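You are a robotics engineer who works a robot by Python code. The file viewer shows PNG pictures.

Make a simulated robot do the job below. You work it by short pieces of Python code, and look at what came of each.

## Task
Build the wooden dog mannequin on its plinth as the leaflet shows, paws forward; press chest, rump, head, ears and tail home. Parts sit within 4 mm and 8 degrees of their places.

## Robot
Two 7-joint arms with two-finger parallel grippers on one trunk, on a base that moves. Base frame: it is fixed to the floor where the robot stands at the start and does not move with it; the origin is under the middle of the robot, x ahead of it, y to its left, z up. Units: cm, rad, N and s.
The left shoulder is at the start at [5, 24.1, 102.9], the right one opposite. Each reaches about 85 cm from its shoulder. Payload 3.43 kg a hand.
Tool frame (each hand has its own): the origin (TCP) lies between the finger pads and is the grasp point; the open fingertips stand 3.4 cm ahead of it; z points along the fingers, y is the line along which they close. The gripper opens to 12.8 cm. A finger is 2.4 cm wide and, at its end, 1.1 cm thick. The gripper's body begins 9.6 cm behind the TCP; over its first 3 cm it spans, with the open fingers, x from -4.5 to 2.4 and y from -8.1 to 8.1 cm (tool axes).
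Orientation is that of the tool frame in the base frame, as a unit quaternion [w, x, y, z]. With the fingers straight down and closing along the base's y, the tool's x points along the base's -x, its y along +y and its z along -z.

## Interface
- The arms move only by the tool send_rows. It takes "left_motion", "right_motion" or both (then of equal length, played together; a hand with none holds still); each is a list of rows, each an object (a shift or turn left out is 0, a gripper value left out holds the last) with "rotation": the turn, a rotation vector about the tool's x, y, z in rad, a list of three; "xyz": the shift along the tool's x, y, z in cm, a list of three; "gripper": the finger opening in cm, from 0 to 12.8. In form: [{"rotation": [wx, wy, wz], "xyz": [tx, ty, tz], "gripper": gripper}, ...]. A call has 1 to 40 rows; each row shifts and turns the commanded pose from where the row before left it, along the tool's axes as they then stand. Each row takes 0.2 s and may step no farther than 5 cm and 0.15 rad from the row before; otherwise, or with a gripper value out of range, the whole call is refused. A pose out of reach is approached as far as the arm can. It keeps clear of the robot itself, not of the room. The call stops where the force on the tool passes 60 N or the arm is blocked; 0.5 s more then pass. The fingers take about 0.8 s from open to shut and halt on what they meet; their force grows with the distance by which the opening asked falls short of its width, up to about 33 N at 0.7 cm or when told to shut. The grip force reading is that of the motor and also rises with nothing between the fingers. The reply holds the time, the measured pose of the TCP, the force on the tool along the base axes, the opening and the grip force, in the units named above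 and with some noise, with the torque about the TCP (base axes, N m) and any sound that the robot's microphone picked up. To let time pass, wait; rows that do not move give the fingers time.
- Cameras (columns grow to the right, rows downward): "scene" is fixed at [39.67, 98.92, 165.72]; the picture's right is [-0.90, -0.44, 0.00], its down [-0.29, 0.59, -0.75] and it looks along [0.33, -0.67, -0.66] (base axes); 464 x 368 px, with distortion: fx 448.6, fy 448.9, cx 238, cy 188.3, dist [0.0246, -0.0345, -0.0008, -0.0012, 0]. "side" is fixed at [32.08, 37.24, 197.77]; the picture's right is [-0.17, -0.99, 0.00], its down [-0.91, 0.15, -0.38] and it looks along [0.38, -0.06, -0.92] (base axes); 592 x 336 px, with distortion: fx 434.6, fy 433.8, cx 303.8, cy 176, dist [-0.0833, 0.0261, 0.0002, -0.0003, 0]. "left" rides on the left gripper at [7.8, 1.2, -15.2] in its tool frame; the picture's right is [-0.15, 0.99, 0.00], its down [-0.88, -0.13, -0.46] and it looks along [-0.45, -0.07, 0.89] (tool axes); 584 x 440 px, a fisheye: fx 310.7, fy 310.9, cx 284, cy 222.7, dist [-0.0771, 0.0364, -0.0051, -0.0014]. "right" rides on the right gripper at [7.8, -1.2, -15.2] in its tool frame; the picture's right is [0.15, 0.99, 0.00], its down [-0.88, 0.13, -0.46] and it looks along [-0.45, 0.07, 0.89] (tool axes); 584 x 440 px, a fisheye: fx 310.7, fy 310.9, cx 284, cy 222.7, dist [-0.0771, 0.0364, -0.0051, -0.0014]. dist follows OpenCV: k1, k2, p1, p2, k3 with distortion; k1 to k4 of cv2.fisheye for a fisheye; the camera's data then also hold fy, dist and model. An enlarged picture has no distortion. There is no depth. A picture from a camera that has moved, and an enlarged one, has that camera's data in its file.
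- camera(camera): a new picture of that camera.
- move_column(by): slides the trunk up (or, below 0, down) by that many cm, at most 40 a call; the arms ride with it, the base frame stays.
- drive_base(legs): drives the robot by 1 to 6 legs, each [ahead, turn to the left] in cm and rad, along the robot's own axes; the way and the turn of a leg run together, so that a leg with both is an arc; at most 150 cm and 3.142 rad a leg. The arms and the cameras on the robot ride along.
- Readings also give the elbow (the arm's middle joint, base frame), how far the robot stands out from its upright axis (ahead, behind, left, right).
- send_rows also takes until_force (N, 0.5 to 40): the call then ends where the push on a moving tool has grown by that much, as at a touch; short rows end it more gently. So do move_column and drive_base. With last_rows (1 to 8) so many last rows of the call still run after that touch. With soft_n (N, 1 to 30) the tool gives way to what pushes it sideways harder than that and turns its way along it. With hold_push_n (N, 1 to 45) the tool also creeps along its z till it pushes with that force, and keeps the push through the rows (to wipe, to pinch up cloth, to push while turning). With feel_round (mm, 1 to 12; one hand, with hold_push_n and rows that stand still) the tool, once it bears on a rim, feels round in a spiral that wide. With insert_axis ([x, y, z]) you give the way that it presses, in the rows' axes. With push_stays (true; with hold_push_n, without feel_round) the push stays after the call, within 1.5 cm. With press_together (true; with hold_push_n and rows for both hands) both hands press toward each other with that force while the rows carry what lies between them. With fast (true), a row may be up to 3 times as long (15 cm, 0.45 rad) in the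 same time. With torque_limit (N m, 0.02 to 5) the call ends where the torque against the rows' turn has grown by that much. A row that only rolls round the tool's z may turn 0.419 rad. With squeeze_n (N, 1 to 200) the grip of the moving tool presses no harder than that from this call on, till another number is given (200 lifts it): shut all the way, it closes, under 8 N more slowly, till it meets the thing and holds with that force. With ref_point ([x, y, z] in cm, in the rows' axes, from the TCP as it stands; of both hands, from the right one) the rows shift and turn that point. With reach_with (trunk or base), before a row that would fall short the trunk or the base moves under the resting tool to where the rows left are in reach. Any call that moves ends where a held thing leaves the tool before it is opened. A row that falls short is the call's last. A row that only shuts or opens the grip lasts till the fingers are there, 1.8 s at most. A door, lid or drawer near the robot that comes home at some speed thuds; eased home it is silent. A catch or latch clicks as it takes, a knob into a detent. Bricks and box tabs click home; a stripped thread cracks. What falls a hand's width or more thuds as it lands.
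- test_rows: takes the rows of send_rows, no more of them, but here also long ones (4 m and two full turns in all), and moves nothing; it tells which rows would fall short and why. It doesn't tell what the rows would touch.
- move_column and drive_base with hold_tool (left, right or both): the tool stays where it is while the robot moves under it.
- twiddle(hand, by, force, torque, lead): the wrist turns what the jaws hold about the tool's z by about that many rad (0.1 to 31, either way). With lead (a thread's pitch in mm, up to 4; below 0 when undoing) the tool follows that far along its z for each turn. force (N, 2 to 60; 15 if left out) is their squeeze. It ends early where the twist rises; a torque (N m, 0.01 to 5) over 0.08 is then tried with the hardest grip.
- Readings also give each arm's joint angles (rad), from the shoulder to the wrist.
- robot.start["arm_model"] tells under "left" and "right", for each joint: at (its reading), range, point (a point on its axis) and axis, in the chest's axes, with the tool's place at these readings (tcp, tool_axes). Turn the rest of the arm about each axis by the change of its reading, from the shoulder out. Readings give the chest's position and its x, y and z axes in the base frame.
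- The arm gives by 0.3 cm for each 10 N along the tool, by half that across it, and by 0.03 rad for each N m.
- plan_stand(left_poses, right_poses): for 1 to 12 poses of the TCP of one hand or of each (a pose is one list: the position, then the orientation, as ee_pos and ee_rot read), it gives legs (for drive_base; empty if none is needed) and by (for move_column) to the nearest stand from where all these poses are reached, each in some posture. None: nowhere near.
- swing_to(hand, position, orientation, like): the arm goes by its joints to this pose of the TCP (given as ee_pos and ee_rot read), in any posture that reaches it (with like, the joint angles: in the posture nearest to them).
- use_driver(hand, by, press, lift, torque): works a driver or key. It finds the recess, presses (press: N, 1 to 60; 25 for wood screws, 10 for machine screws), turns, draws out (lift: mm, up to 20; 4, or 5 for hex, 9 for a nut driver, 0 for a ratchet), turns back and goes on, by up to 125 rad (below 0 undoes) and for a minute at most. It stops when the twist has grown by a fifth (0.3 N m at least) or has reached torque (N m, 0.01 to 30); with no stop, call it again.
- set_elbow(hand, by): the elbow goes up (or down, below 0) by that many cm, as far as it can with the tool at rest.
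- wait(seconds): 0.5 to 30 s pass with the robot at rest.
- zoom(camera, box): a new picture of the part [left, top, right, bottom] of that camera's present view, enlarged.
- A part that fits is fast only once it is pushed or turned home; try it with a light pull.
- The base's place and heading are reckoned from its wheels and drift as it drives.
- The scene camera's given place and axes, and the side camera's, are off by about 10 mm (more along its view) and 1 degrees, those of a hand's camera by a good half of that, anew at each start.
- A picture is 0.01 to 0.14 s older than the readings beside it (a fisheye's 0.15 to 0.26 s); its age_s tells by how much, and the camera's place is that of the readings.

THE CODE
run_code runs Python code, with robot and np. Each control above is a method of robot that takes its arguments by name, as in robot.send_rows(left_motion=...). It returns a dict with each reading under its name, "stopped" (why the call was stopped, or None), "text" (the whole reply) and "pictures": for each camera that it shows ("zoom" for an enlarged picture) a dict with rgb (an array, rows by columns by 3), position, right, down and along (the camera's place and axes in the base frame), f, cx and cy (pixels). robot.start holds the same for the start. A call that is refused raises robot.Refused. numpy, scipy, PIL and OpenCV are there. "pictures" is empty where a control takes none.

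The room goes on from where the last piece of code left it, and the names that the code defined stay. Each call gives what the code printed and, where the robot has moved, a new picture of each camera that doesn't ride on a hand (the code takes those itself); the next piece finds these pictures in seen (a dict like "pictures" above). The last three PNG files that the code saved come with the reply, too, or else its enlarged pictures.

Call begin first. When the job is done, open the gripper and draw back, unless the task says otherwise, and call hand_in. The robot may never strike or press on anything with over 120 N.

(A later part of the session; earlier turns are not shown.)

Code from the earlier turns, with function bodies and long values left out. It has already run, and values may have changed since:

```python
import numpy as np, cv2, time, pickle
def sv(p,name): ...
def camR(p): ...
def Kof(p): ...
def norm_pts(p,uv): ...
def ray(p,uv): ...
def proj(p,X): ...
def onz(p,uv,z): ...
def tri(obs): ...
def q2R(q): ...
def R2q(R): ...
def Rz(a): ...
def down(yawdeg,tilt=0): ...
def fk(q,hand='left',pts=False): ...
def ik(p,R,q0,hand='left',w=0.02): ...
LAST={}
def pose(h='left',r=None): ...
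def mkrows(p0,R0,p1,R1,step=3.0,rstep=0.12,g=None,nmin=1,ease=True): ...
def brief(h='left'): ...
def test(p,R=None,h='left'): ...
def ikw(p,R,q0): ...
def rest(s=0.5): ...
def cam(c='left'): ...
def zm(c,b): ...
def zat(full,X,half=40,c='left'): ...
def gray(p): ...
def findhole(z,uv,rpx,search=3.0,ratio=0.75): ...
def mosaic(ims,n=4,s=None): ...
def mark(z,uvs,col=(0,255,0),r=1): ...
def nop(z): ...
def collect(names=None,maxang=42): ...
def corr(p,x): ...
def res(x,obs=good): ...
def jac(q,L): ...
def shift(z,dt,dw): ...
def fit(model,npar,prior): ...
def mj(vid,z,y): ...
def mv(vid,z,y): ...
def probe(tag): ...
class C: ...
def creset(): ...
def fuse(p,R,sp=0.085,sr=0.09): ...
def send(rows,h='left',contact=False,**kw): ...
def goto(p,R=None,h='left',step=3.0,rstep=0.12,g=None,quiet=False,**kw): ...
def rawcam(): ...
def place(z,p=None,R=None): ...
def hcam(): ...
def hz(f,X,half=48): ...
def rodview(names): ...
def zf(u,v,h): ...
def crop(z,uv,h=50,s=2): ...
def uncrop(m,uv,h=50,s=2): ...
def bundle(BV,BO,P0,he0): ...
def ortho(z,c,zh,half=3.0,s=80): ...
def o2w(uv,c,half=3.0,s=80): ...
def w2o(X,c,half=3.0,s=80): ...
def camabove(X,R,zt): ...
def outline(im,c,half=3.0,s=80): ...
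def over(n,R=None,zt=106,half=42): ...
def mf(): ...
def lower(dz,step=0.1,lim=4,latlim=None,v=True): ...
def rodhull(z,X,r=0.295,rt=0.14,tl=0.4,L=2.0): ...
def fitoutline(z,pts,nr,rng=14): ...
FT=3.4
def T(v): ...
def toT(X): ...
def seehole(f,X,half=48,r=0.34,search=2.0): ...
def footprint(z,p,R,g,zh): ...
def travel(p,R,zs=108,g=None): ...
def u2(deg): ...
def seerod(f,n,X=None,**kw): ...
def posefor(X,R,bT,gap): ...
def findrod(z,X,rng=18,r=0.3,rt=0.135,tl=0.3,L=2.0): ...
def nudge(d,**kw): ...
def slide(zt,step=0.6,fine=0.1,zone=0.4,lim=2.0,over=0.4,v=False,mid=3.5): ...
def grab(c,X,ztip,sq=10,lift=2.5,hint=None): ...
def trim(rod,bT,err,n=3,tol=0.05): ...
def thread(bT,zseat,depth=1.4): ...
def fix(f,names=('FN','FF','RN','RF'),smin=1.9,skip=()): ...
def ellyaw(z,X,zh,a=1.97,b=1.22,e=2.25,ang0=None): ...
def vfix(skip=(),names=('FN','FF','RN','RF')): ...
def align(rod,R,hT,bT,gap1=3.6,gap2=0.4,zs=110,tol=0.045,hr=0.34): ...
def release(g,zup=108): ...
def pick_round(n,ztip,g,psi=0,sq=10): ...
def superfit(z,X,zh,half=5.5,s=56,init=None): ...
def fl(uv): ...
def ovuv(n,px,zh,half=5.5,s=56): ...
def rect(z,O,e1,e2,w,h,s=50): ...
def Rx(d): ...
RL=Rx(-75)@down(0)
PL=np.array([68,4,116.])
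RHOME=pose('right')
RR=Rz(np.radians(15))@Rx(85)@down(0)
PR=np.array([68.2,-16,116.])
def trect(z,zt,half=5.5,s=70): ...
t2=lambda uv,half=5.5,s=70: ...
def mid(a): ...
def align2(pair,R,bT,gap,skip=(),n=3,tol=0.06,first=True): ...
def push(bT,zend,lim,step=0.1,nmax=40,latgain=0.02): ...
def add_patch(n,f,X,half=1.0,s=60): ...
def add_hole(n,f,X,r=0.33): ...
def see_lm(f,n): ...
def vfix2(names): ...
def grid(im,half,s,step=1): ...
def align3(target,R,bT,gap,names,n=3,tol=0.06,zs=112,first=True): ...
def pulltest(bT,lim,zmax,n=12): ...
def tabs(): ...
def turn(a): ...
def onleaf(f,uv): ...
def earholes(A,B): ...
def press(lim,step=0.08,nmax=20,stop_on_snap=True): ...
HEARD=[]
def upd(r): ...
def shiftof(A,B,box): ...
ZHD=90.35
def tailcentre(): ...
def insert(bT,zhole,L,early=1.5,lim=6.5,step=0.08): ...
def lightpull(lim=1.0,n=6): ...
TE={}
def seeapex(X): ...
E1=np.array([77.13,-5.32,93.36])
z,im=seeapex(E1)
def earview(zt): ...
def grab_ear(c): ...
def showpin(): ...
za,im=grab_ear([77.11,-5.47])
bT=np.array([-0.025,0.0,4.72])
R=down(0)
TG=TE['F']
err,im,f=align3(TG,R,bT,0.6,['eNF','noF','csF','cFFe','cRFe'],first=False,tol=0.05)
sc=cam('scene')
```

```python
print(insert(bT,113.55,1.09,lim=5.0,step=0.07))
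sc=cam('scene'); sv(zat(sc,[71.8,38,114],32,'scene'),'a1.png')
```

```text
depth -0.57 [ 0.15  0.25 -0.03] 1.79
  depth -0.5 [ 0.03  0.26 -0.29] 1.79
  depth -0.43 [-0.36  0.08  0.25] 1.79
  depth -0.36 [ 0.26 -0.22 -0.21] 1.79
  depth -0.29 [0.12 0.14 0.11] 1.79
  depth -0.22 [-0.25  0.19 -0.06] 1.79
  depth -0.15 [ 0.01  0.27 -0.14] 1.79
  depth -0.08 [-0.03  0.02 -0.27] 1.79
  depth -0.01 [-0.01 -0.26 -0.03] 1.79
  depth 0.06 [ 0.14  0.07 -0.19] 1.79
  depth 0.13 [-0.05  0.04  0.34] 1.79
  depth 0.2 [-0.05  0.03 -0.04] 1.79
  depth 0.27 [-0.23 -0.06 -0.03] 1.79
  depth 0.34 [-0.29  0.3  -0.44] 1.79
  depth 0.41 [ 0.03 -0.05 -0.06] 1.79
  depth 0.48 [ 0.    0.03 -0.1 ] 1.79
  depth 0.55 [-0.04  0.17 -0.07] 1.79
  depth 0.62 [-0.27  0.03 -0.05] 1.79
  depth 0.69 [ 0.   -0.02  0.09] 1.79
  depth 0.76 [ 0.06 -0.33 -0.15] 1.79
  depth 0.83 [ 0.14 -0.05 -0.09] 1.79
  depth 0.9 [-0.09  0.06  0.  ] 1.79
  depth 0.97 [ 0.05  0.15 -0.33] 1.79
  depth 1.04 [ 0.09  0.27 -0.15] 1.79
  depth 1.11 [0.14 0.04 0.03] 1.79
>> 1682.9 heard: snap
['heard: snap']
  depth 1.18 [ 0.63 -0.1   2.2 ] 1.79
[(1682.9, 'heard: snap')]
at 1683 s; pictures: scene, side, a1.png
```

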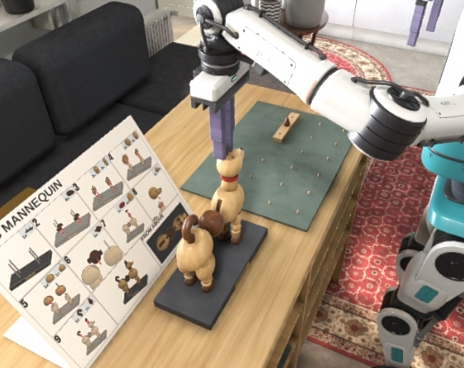

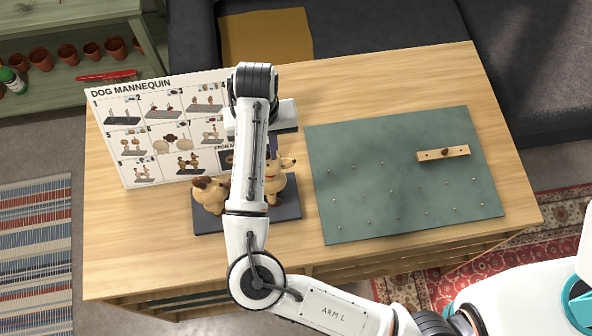

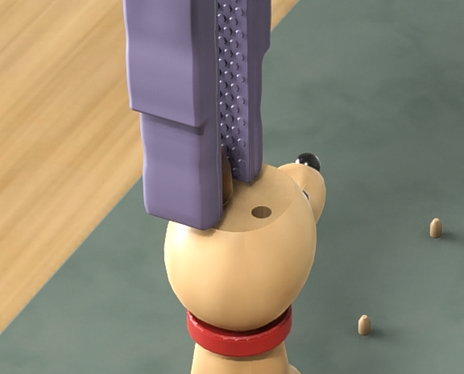

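```python
send([{'gripper':3.0}]+[{}]*3,contact=True); print(mf())
goto(C.p+[0,0,2],step=0.7,quiet=True); goto([C.p[0],C.p[1],121.3],step=1.5,quiet=True)
rest(); f=hcam(); sv(hz(f,[71.9,38,114],50),'a1.png')
goto([73,20,121],quiet=True)
E2=np.array([77.08,-10.45,93.36]); R=down(0)
travel([E2[0],E2[1],97.6],R,zs=108); z,im=seeapex(E2); sv(mosaic([grid(im,1.6,150),mark(z,footprint(z,E2,R,3.0,ZHD))]),'a0.png'); print(HEARD)
```

```text
[ 0.32 -0.16  0.59]
[(1460.4, 'heard: snap'), (1582.5, 'heard: snap'), (1682.9, 'heard: snap')]
at 1694 s; pictures: scene, side, a1.png, a0.png
```

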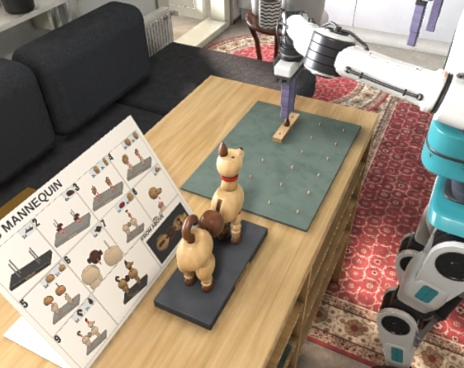

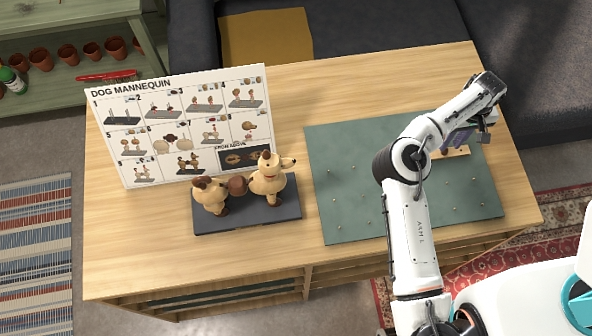

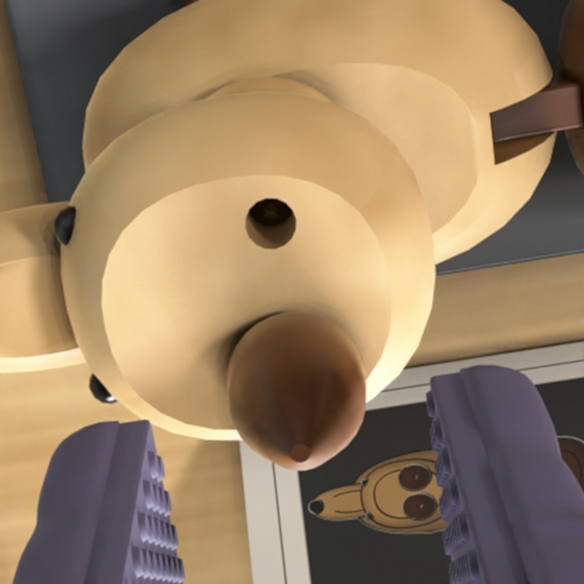

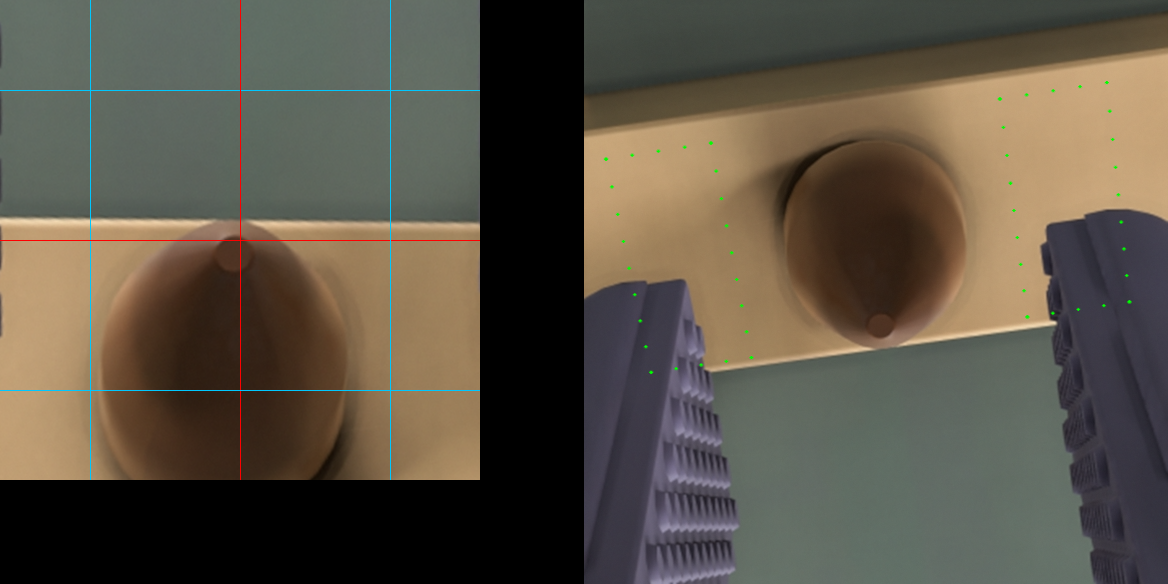

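```python
print(C.p, HEARD)
za,im=grab_ear([76.99,-10.42]); sv(im,'a0.png'); print(za, C.p)
```

```text
[ 77.108 -10.431  97.614] [(1460.4, 'heard: snap'), (1582.5, 'heard: snap'), (1682.9, 'heard: snap')]
[ 0.04 -0.08 -0.21]
grip 1.79 7.5 [ 0.34  0.14 -0.02]
1.79
0.5764181913605455 [ 77.029 -10.419  98.261]
at 1706 s; pictures: scene, side, a0.png
```

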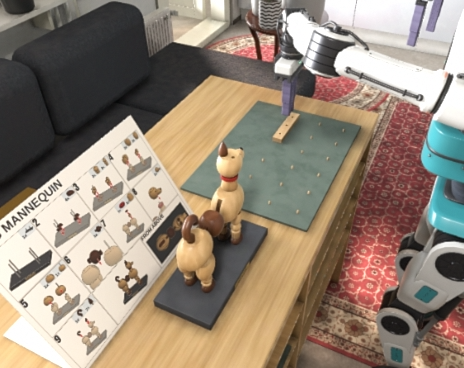

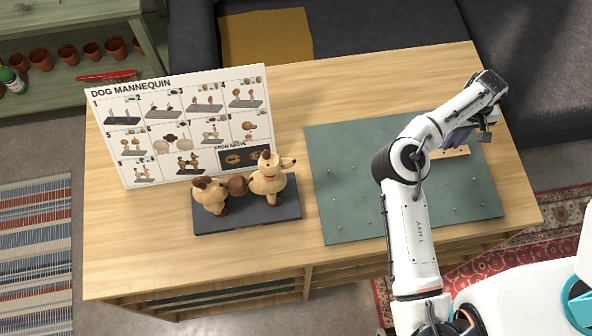

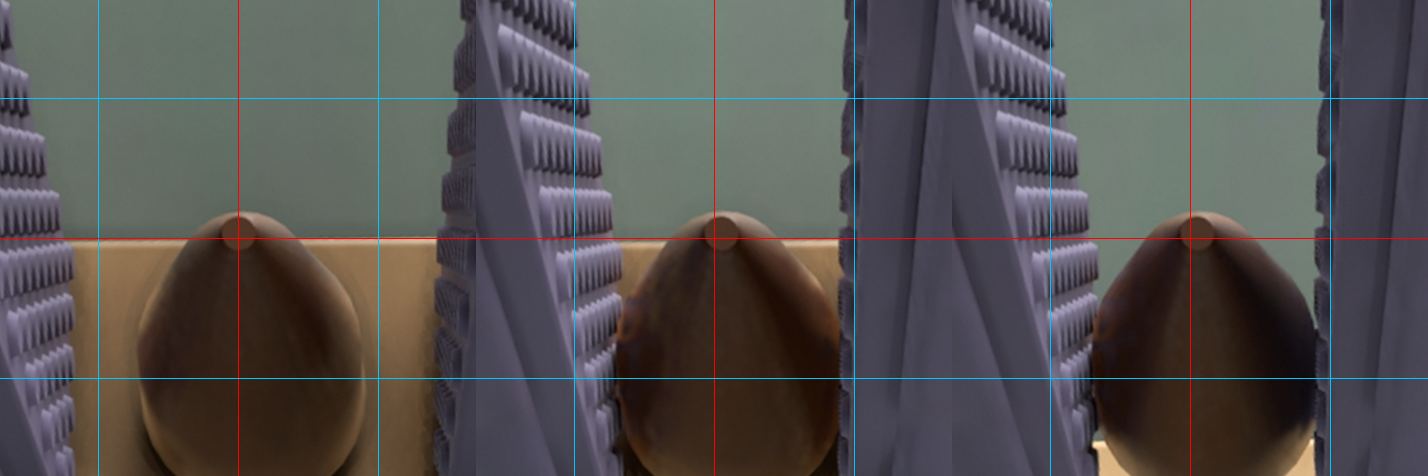

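```python
import inspect
sv(showpin(),'a1.png'); print(C.p)
```

```text
[ 3.4   -9.503 35.581]
[-36.825  -3.366   3.041]
[ 68.      3.995 119.007]
at 1723 s; pictures: scene, side, a1.png
```

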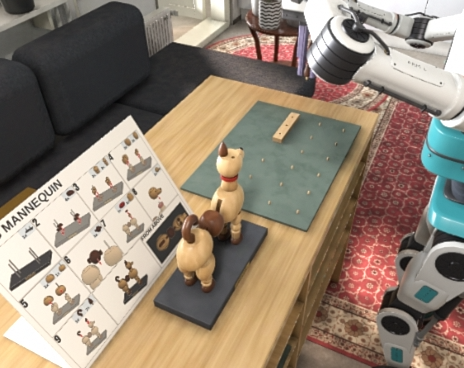

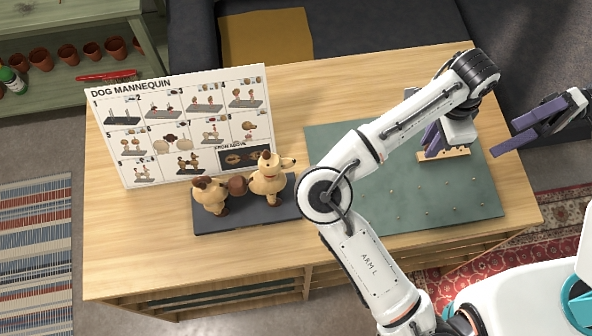

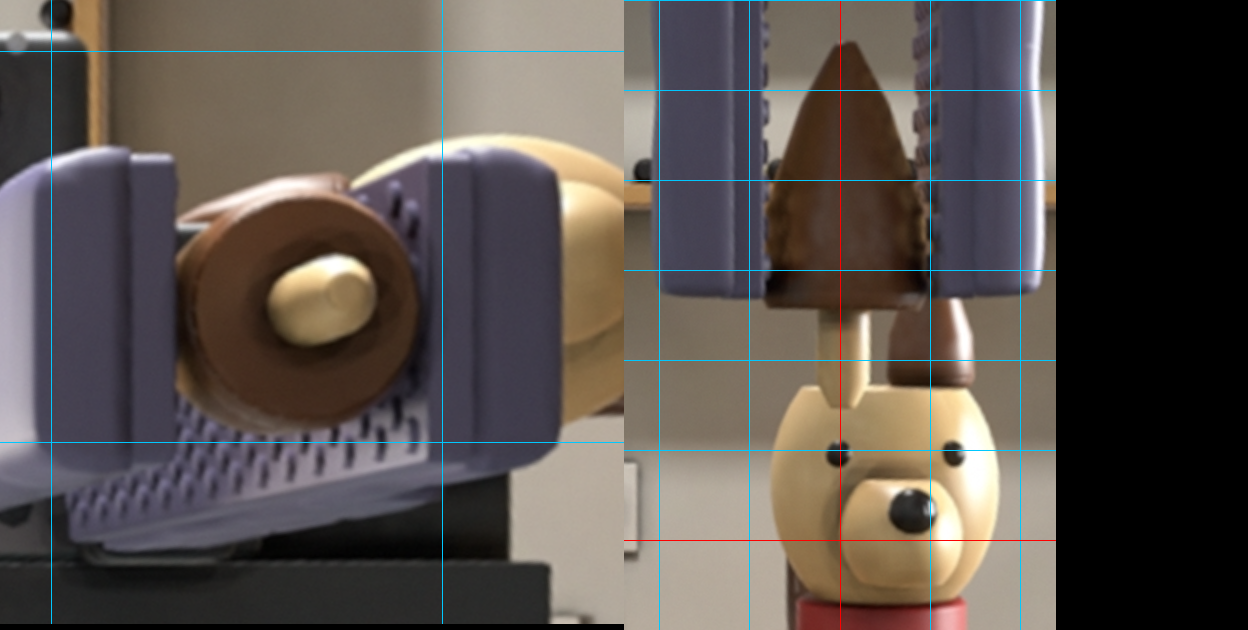

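```python
goto(RHOME[0]+[-4,-3,2],RHOME[1],'right',quiet=True)
goto([68,4,121.3],down(0),quiet=True,rstep=0.1); rest()
sv(earview(0.576),'a0.png'); print(C.p, LAST['left_opening'])
```

```text
[ 67.975   4.005 121.303] 1.79
at 1731 s; pictures: scene, side, a0.png
```

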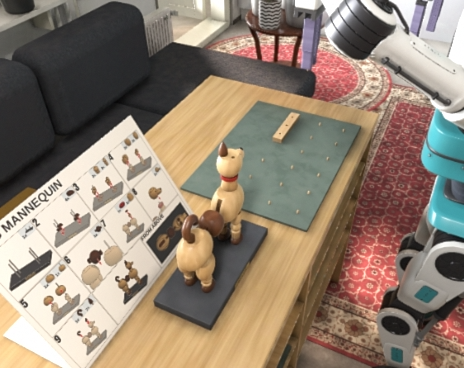

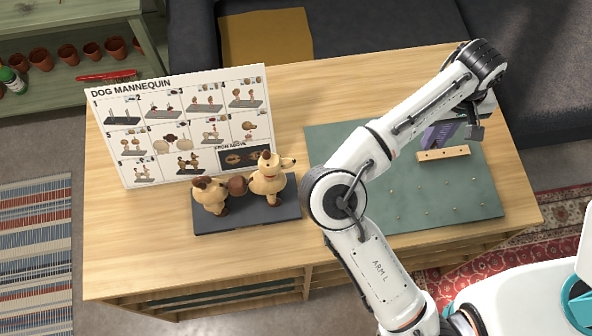

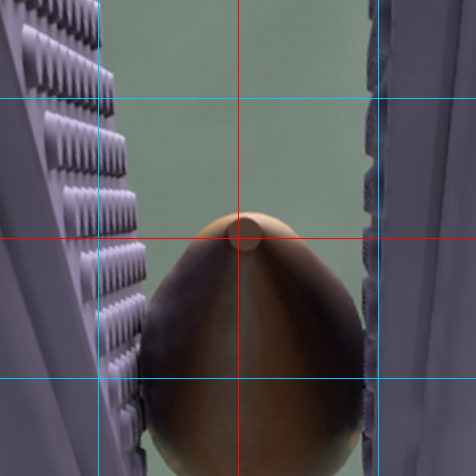

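```python
bT=np.array([-0.02,0.02,4.72])
R=down(0); TG=TE['N']
print(test(posefor(TG,R,bT,2.5),R), test(posefor(TG,R,bT,-1.2),R))
goto([70.8,20,121.3],R,quiet=True)
goto([70.8,33,121.3],R,quiet=True,step=2)
goto(posefor(TG,R,bT,2.5),R,step=1.2); goto(posefor(TG,R,bT,0.65),R,step=0.6)
err,im,f=align3(TG,R,bT,0.6,['noN','csN','cFNe','cRNe'],first=False,tol=0.05)
sv(im,'a0.png')
sc=cam('scene'); sv(zat(sc,[71.8,38,115],16,'scene'),'a1.png'); print(C.p,mf())
```

```text
every row is in reach every row is in reach
t=1736.8 left p=[ 70.78  37.93 120.78] w=[-0.23  0.   -0.34] F=[-0.7, 0.7, -0.4] M=[0.04, 0.03, -0.01] op=1.79 gf=8.3 stop=None
t=1738.3 left p=[ 70.75  38.09 119.03] w=[-0.11 -0.11  0.34] F=[0.1, -0.7, 0.2] M=[-0.01, 0.02, -0.01] op=1.79 gf=7.7 stop=None
fix ['noN', 'csN', 'cFNe', 'cRNe'] dp [-0.114  0.114 -0.194] dw [ 0.066 -0.11   0.189] res [-0.3 -0.5  0.2  0.1  0.2  1.  -0.  -0.3]
err [ 0.096 -0.148 -0.474] tool yaw 0.26
fix ['noN', 'csN', 'cFNe', 'cRNe'] dp [-0.135  0.13  -0.186] dw [ 0.056 -0.09   0.179] res [-0.2 -0.3  0.2 -0.2  0.2  0.9  0.  -0.1]
err [ 0.052 -0.059 -0.481] tool yaw 0.25
fix ['noN', 'csN', 'cFNe', 'cRNe'] dp [-0.035  0.122 -0.193] dw [ 0.057 -0.085  0.188] res [-0.2 -0.2  0.1 -0.1  0.3  0.7  0.  -0.1]
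err [-0.085 -0.01  -0.475] tool yaw 0.26
[ 70.887  37.855 118.888] [ 0.24 -0.09  0.09]
at 1742 s; pictures: scene, side, a0.png, a1.png
```

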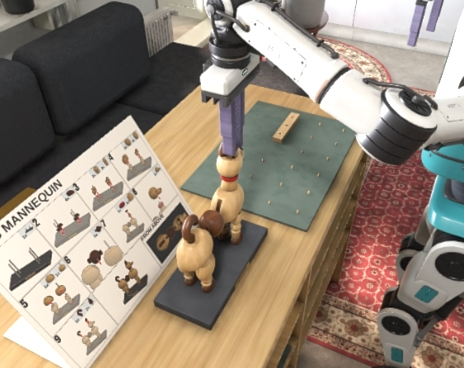

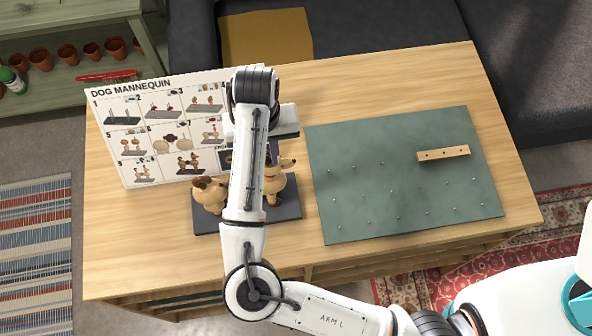

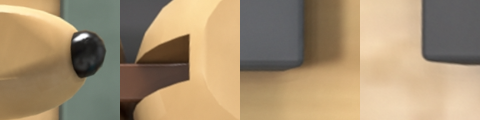

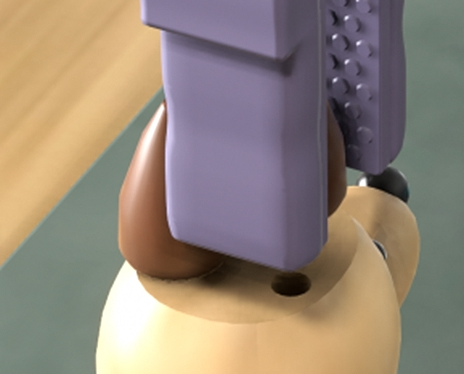

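```python
err,im,f=align3(TG,R,bT,0.6,['noN','csN','cFNe','cRNe'],first=False,tol=0.05,n=3)
if np.abs(err[:2]).max()<0.08:
    print(insert(bT,113.55,1.09,lim=5.0,step=0.07))
sc=cam('scene'); sv(zat(sc,[71.8,38,115],16,'scene'),'a1.png'); print(C.p,mf(),HEARD)
```

```text
fix ['noN', 'csN', 'cFNe', 'cRNe'] dp [-0.035  0.125 -0.195] dw [ 0.056 -0.083  0.194] res [-0.1 -0.3  0.1 -0.1  0.2  0.8  0.  -0.2]
err [-0.085 -0.013 -0.473] tool yaw 0.26
fix ['noN', 'csN', 'cFNe', 'cRNe'] dp [-0.073  0.092 -0.188] dw [ 0.058 -0.099  0.185] res [-0.3 -0.4  0.2  0.1  0.3  0.9 -0.1 -0.3]
err [ 0.012  0.029 -0.48 ] tool yaw 0.25
  depth -0.55 [-0.07 -0.39 -0.26] 1.79
  depth -0.48 [ 0.23  0.1  -0.38] 1.79
  depth -0.41 [ 0.01  0.16 -0.13] 1.79
  depth -0.34 [-0.15  0.13  0.18] 1.79
  depth -0.27 [-0.18 -0.12  0.17] 1.79
  depth -0.2 [-0.25  0.36  0.  ] 1.79
  depth -0.13 [ 0.13 -0.34  0.04] 1.79
  depth -0.06 [ 0.22 -0.08 -0.07] 1.79
  depth 0.01 [0.08 0.28 0.22] 1.79
  depth 0.08 [-0.28 -0.04 -0.09] 1.79
  depth 0.15 [ 0.   -0.11  0.01] 1.79
  depth 0.22 [-0.02  0.02 -0.07] 1.79
  depth 0.29 [0.24 0.07 0.31] 1.79
  depth 0.36 [ 0.36 -0.01  0.32] 1.79
  depth 0.43 [0.28 0.1  0.32] 1.79
  depth 0.5 [ 0.31 -0.23  0.01] 1.79
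  depth 0.57 [ 0.23 -0.06 -0.21] 1.79
  depth 0.64 [ 0.1  -0.07  0.04] 1.79
  depth 0.71 [0.11 0.18 0.22] 1.79
  depth 0.78 [-0.1   0.1  -0.04] 1.79
  depth 0.85 [ 0.   -0.14  0.28] 1.79
  depth 0.92 [ 0.59 -0.03 -0.19] 1.79
  depth 0.99 [ 0.19 -0.19 -0.1 ] 1.79
  depth 1.06 [1.63 0.86 0.68] 1.79
  depth 1.13 [0.74 0.38 0.55] 1.79
>> 1772.1 heard: snap
['heard: snap']
  depth 1.2 [1.25 1.01 2.62] 1.79
[(1772.1, 'heard: snap')]
[ 70.863  37.864 117.068] [1.25 1.01 2.62] [(1460.4, 'heard: snap'), (1582.5, 'heard: snap'), (1682.9, 'heard: snap'), (1772.1, 'heard: snap')]
at 1772 s; pictures: scene, side, a1.png
```

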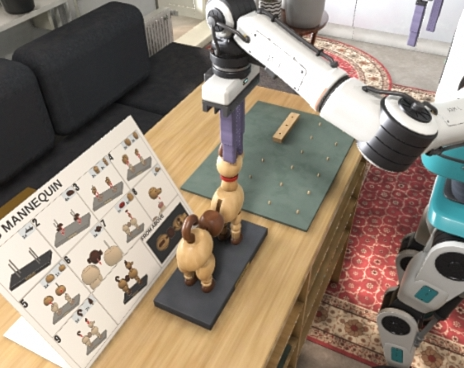

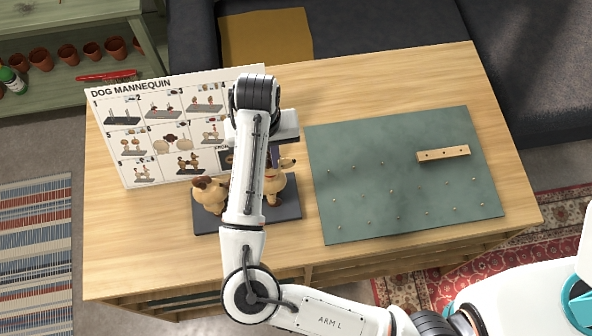

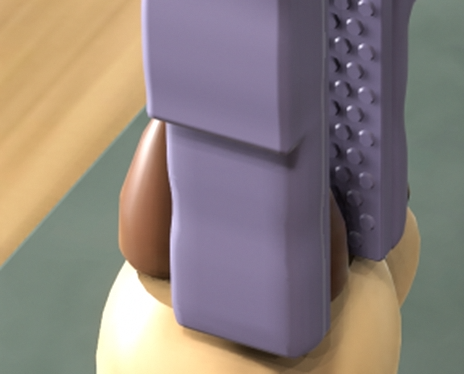

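```python
send([{'gripper':3.0}]+[{}]*3,contact=True); print(mf(),LAST['left_opening'])
goto(C.p+[0,0,2],step=0.7); goto([C.p[0],C.p[1],121.3],step=1.5)
goto([70.8,20,121.3],quiet=True,step=2.5); rest()
print(HEARD)
sc=cam('scene'); sv(zat(sc,[71.8,46,104],55,'scene'),'a0.png')
sv(zat(sc,[71.8,38,113],18,'scene'),'a1.png')
sd=cam('side'); sv(zat(sd,[71.8,45,104],55,'side'),'a2.png')
```

```text
[ 0.35 -0.06  0.8 ] 2.99
t=1774.9 left p=[ 70.92  37.77 119.16] w=[ 0.   -0.23  0.34] F=[-0.5, 0.0, 0.5] M=[0.0, 0.02, -0.04] op=2.99 gf=0.0 stop=None
t=1775.6 left p=[ 70.94  37.79 121.2 ] w=[-0.11 -0.23  0.23] F=[-0.2, 0.5, 0.7] M=[0.01, -0.03, 0.02] op=2.99 gf=0.1 stop=None
[(1460.4, 'heard: snap'), (1582.5, 'heard: snap'), (1682.9, 'heard: snap'), (1772.1, 'heard: snap')]
at 1778 s; pictures: scene, side, a0.png, a1.png, a2.png
```

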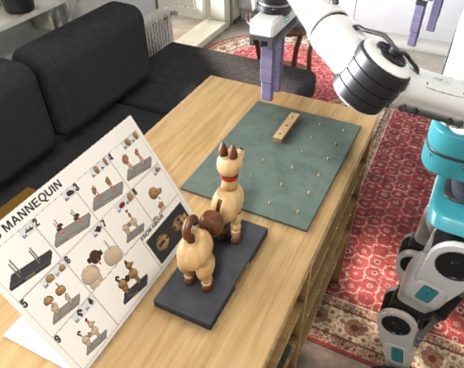

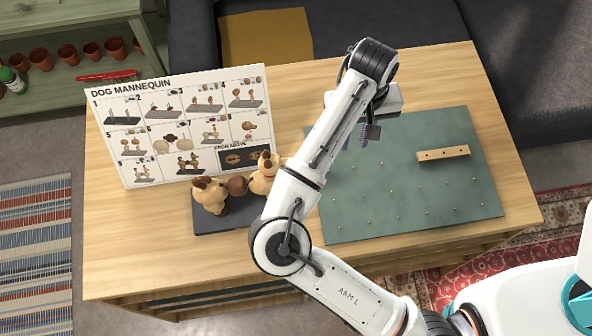

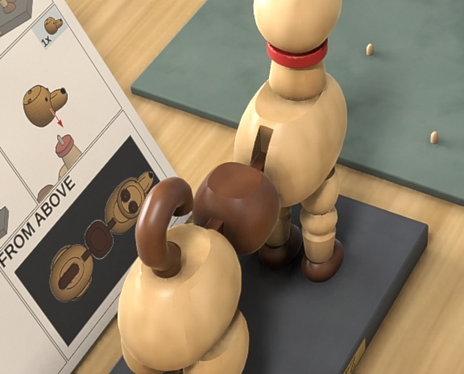

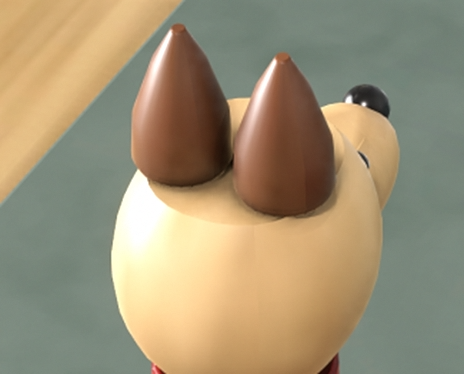

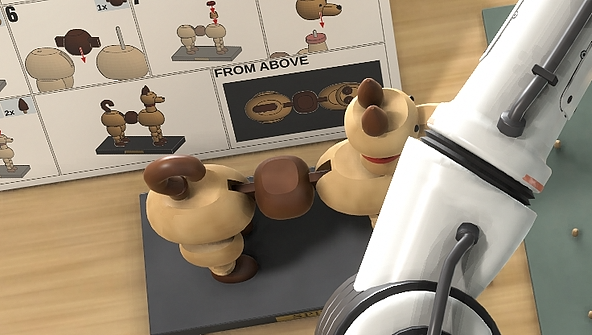

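```python
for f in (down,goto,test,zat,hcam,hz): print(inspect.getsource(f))
print(C.p, LAST['left_elbow'] if 'left_elbow' in LAST else [k for k in LAST])
goto([62,12,121.3],quiet=True); rest()
sd=cam('side'); sv(zat(sd,[71.8,45,104],40,'side'),'a2.png')
sc=cam('scene'); sv(zat(sc,[71.8,46,101],70,'scene'),'a0.png')
```

```text
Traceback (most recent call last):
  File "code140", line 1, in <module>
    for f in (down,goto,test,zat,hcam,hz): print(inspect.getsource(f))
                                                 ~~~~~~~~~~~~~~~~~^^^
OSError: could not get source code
at 1778 s; pictures: none, as the robot has not moved
```

```python
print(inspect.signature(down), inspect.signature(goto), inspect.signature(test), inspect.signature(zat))
print(down(0,30)); print(down(0,0))
print(C.p, {k:LAST[k] for k in LAST if 'elbow' in k})
goto([62,5,121.3],quiet=True); rest()
sd=cam('side'); sv(zat(sd,[71.8,45,104],50,'side'),'a2.png')
sc=cam('scene'); sv(zat(sc,[71.8,46,102],80,'scene'),'a0.png')
```

```text
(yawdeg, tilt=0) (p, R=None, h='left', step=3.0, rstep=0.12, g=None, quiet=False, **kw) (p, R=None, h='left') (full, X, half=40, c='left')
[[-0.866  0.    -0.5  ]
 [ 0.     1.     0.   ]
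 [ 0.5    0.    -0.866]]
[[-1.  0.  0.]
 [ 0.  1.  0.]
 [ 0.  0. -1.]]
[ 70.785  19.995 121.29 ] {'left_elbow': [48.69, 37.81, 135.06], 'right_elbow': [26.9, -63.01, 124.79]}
at 1781 s; pictures: scene, side, a2.png, a0.png
```

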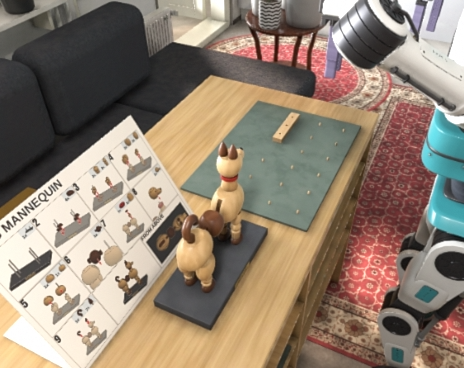

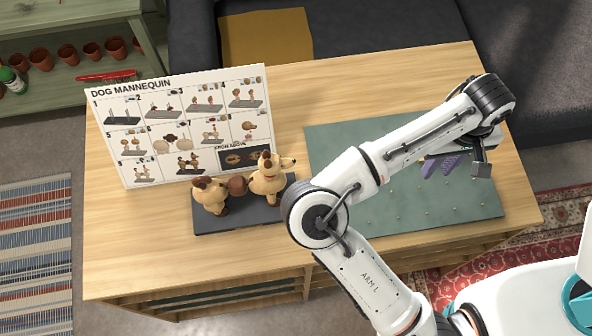

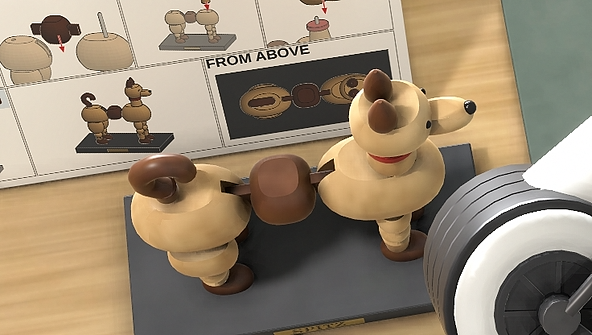

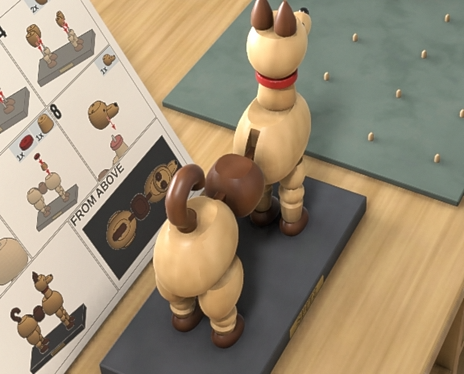

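```python
Rv=down(55,-45); pv=np.array([62,20,104.]); print(Rv); t=test(pv,Rv); print(t)
if t.startswith('every'):
    goto(pv,Rv,step=2,rstep=0.1); rest(0.8)
    print(LAST['left_elbow'])
    f=hcam(); sv(f['rgb'],'a0.png')
    sv(zat(f,[71.8,42,103],130,'left'),'a1.png')
```

```text
[[-0.406 -0.819  0.406]
 [-0.579  0.574  0.579]
 [-0.707  0.    -0.707]]
every row is in reach
t=1784.2 left p=[ 61.88  20.18 104.05] w=[ 21.34 -41.59  51.96] F=[0.2, -0.1, 0.1] M=[-0.01, -0.03, 0.02] op=2.99 gf=0.0 stop=None
[53.15, 31.9, 136.78]
at 1785 s; pictures: scene, side, a0.png, a1.png
```

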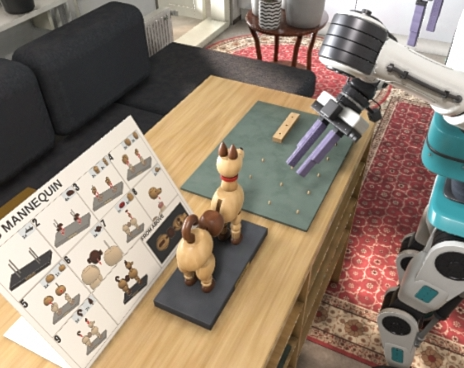

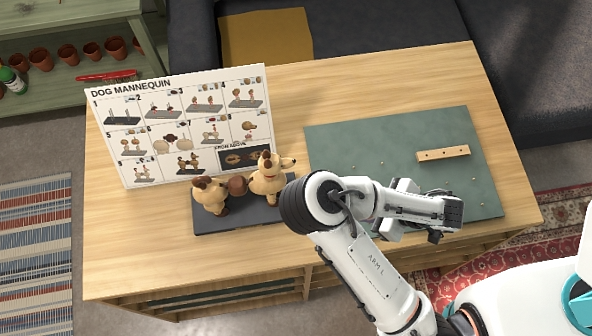

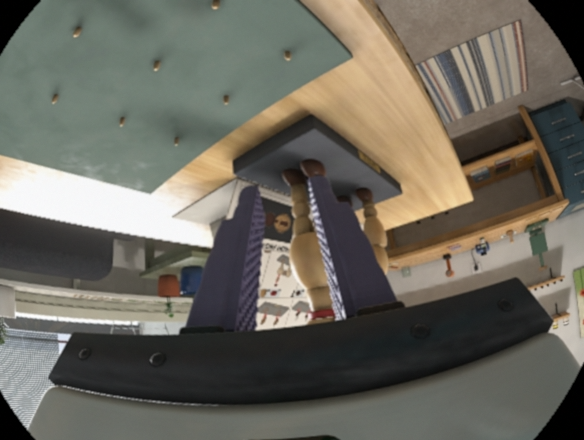

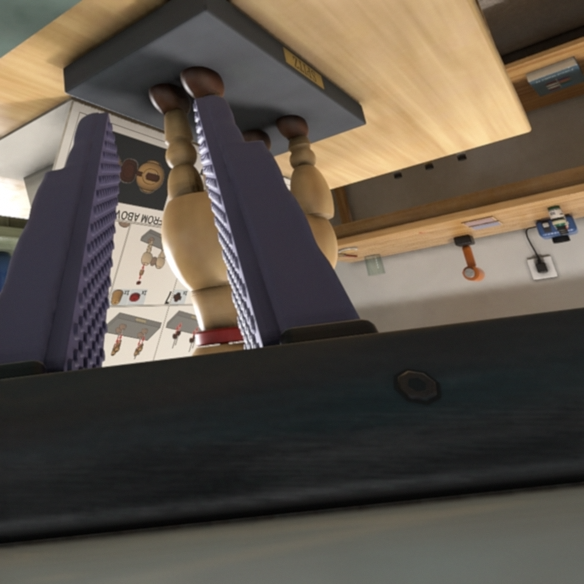

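```python
Rv=down(58,-62); pv=np.array([62,22,109.]); t=test(pv,Rv); print(t)
send([{'gripper':12.8}]+[{}]*3)
if t.startswith('every'):
    goto(pv,Rv,step=2,rstep=0.1); rest(0.8)
    print(LAST['left_elbow'])
    f=hcam(); sv(f['rgb'][::-1,::-1].copy(),'a0.png')
    sv(zat(f,[71.8,42,103],125,'left')['rgb'][::-1,::-1].copy(),'a1.png')
```

```text
every row is in reach
t=1788.5 left p=[ 62.05  21.94 109.07] w=[ 31.33 -56.39  52.13] F=[0.5, -0.5, -1.1] M=[0.02, 0.03, 0.02] op=12.72 gf=0.1 stop=None
[54.06, 27.7, 139.04]
at 1789 s; pictures: scene, side, a0.png, a1.png
```

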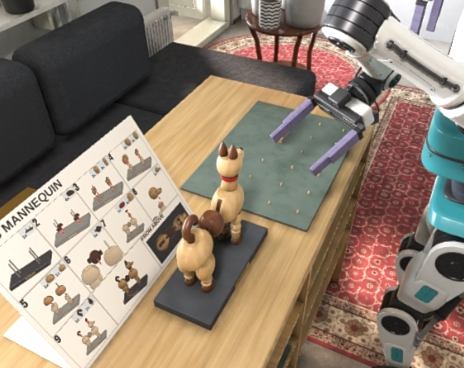

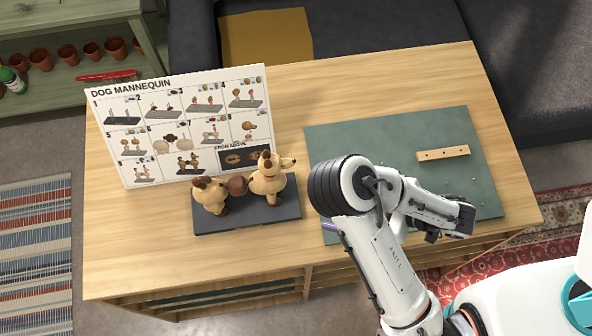

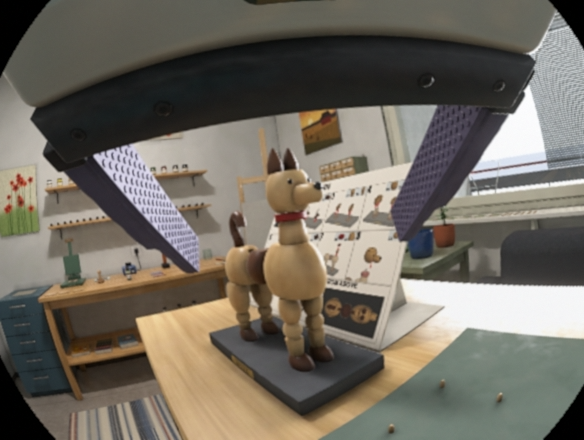

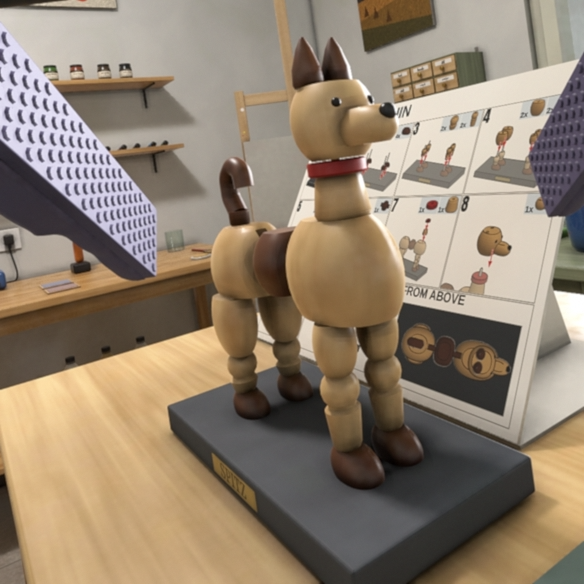

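```python
f=hcam()
def fl(z): return z['rgb'][::-1,::-1].copy()
sv(fl(zat(f,[71.9,38,108.5],30,'left')),'a0.png')
sv(fl(zat(f,[71.9,38,96],45,'left')),'a1.png')
sv(fl(zat(f,[71.9,52,100],65,'left')),'a2.png')
```

```text
at 1789 s; pictures: a0.png, a1.png, a2.png
```

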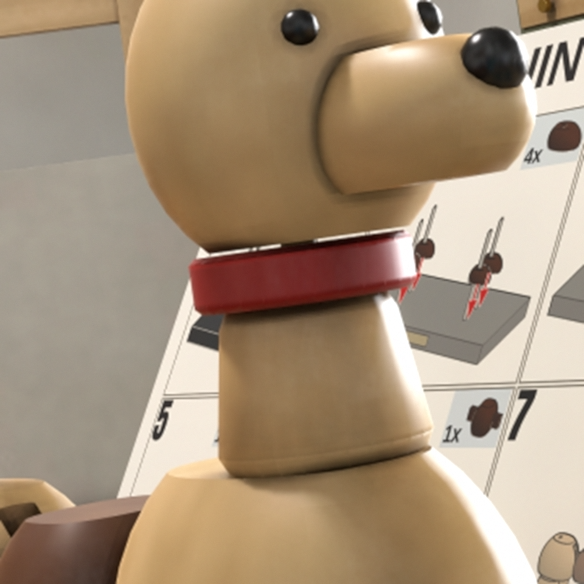

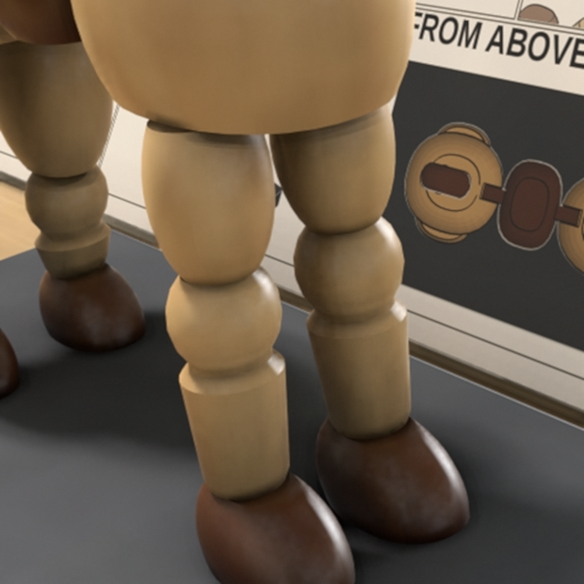

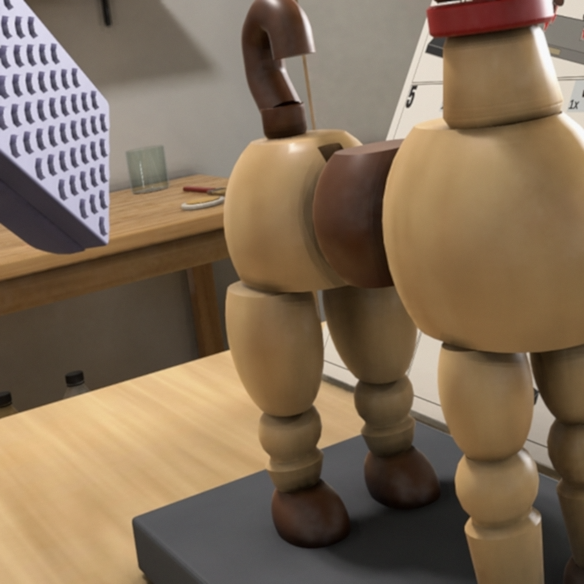

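```python
goto([60,8,118],down(20,-20),step=2,rstep=0.1,quiet=True)
goto([56,0,120],down(0),step=2,rstep=0.1); rest(1.0)
robot.wait(seconds=3)
z=robot.zoom(camera='side',box=[165,130,225,185]); sv(z['pictures']['zoom']['rgb'],'a0.png')
z=robot.zoom(camera='side',box=[175,130,315,240]); sv(z['pictures']['zoom']['rgb'],'a1.png')
sc=cam('scene'); sv(zat(sc,[71.8,46,103],90,'scene'),'a2.png')
print(HEARD, LAST['left_opening'], LAST['right_opening'])
```

```text
t=1793.8 left p=[ 55.97   0.   119.86] w=[0.23 0.11 0.  ] F=[-0.6, 0.4, -0.1] M=[0.03, -0.01, -0.03] op=12.72 gf=0.0 stop=None
[(1460.4, 'heard: snap'), (1582.5, 'heard: snap'), (1682.9, 'heard: snap'), (1772.1, 'heard: snap')] 12.72 12.78
at 1798 s; pictures: scene, side, a0.png, a1.png, a2.png
```

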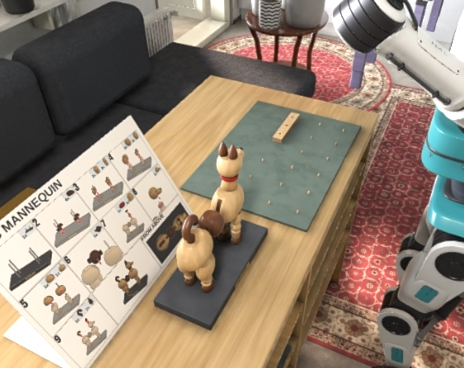

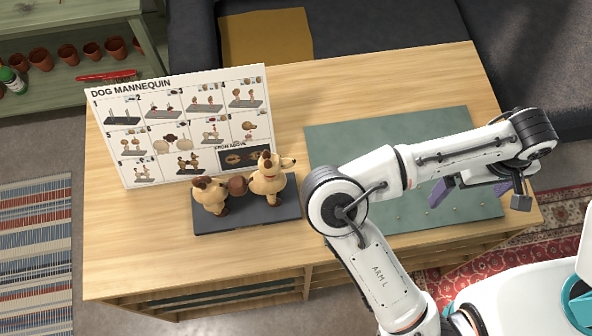

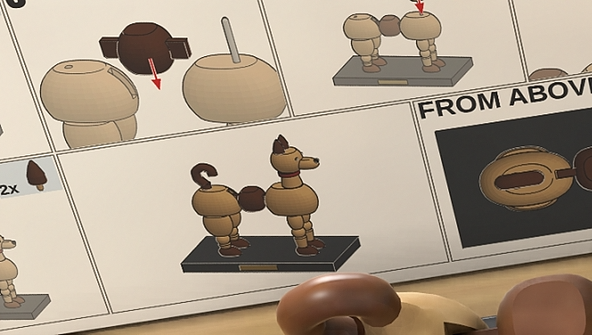

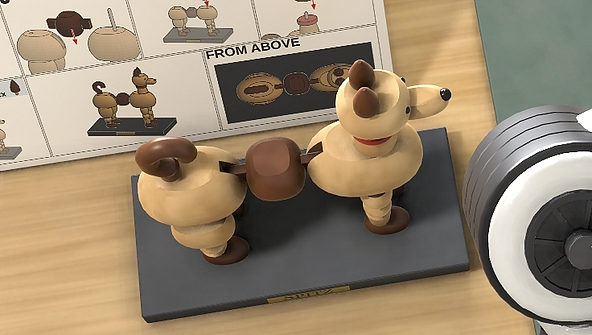

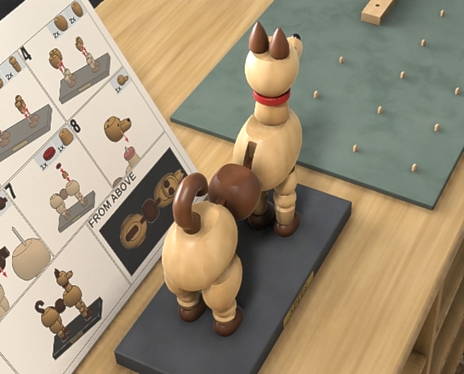

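Request:
hand_in()

```text
Handed in.
```

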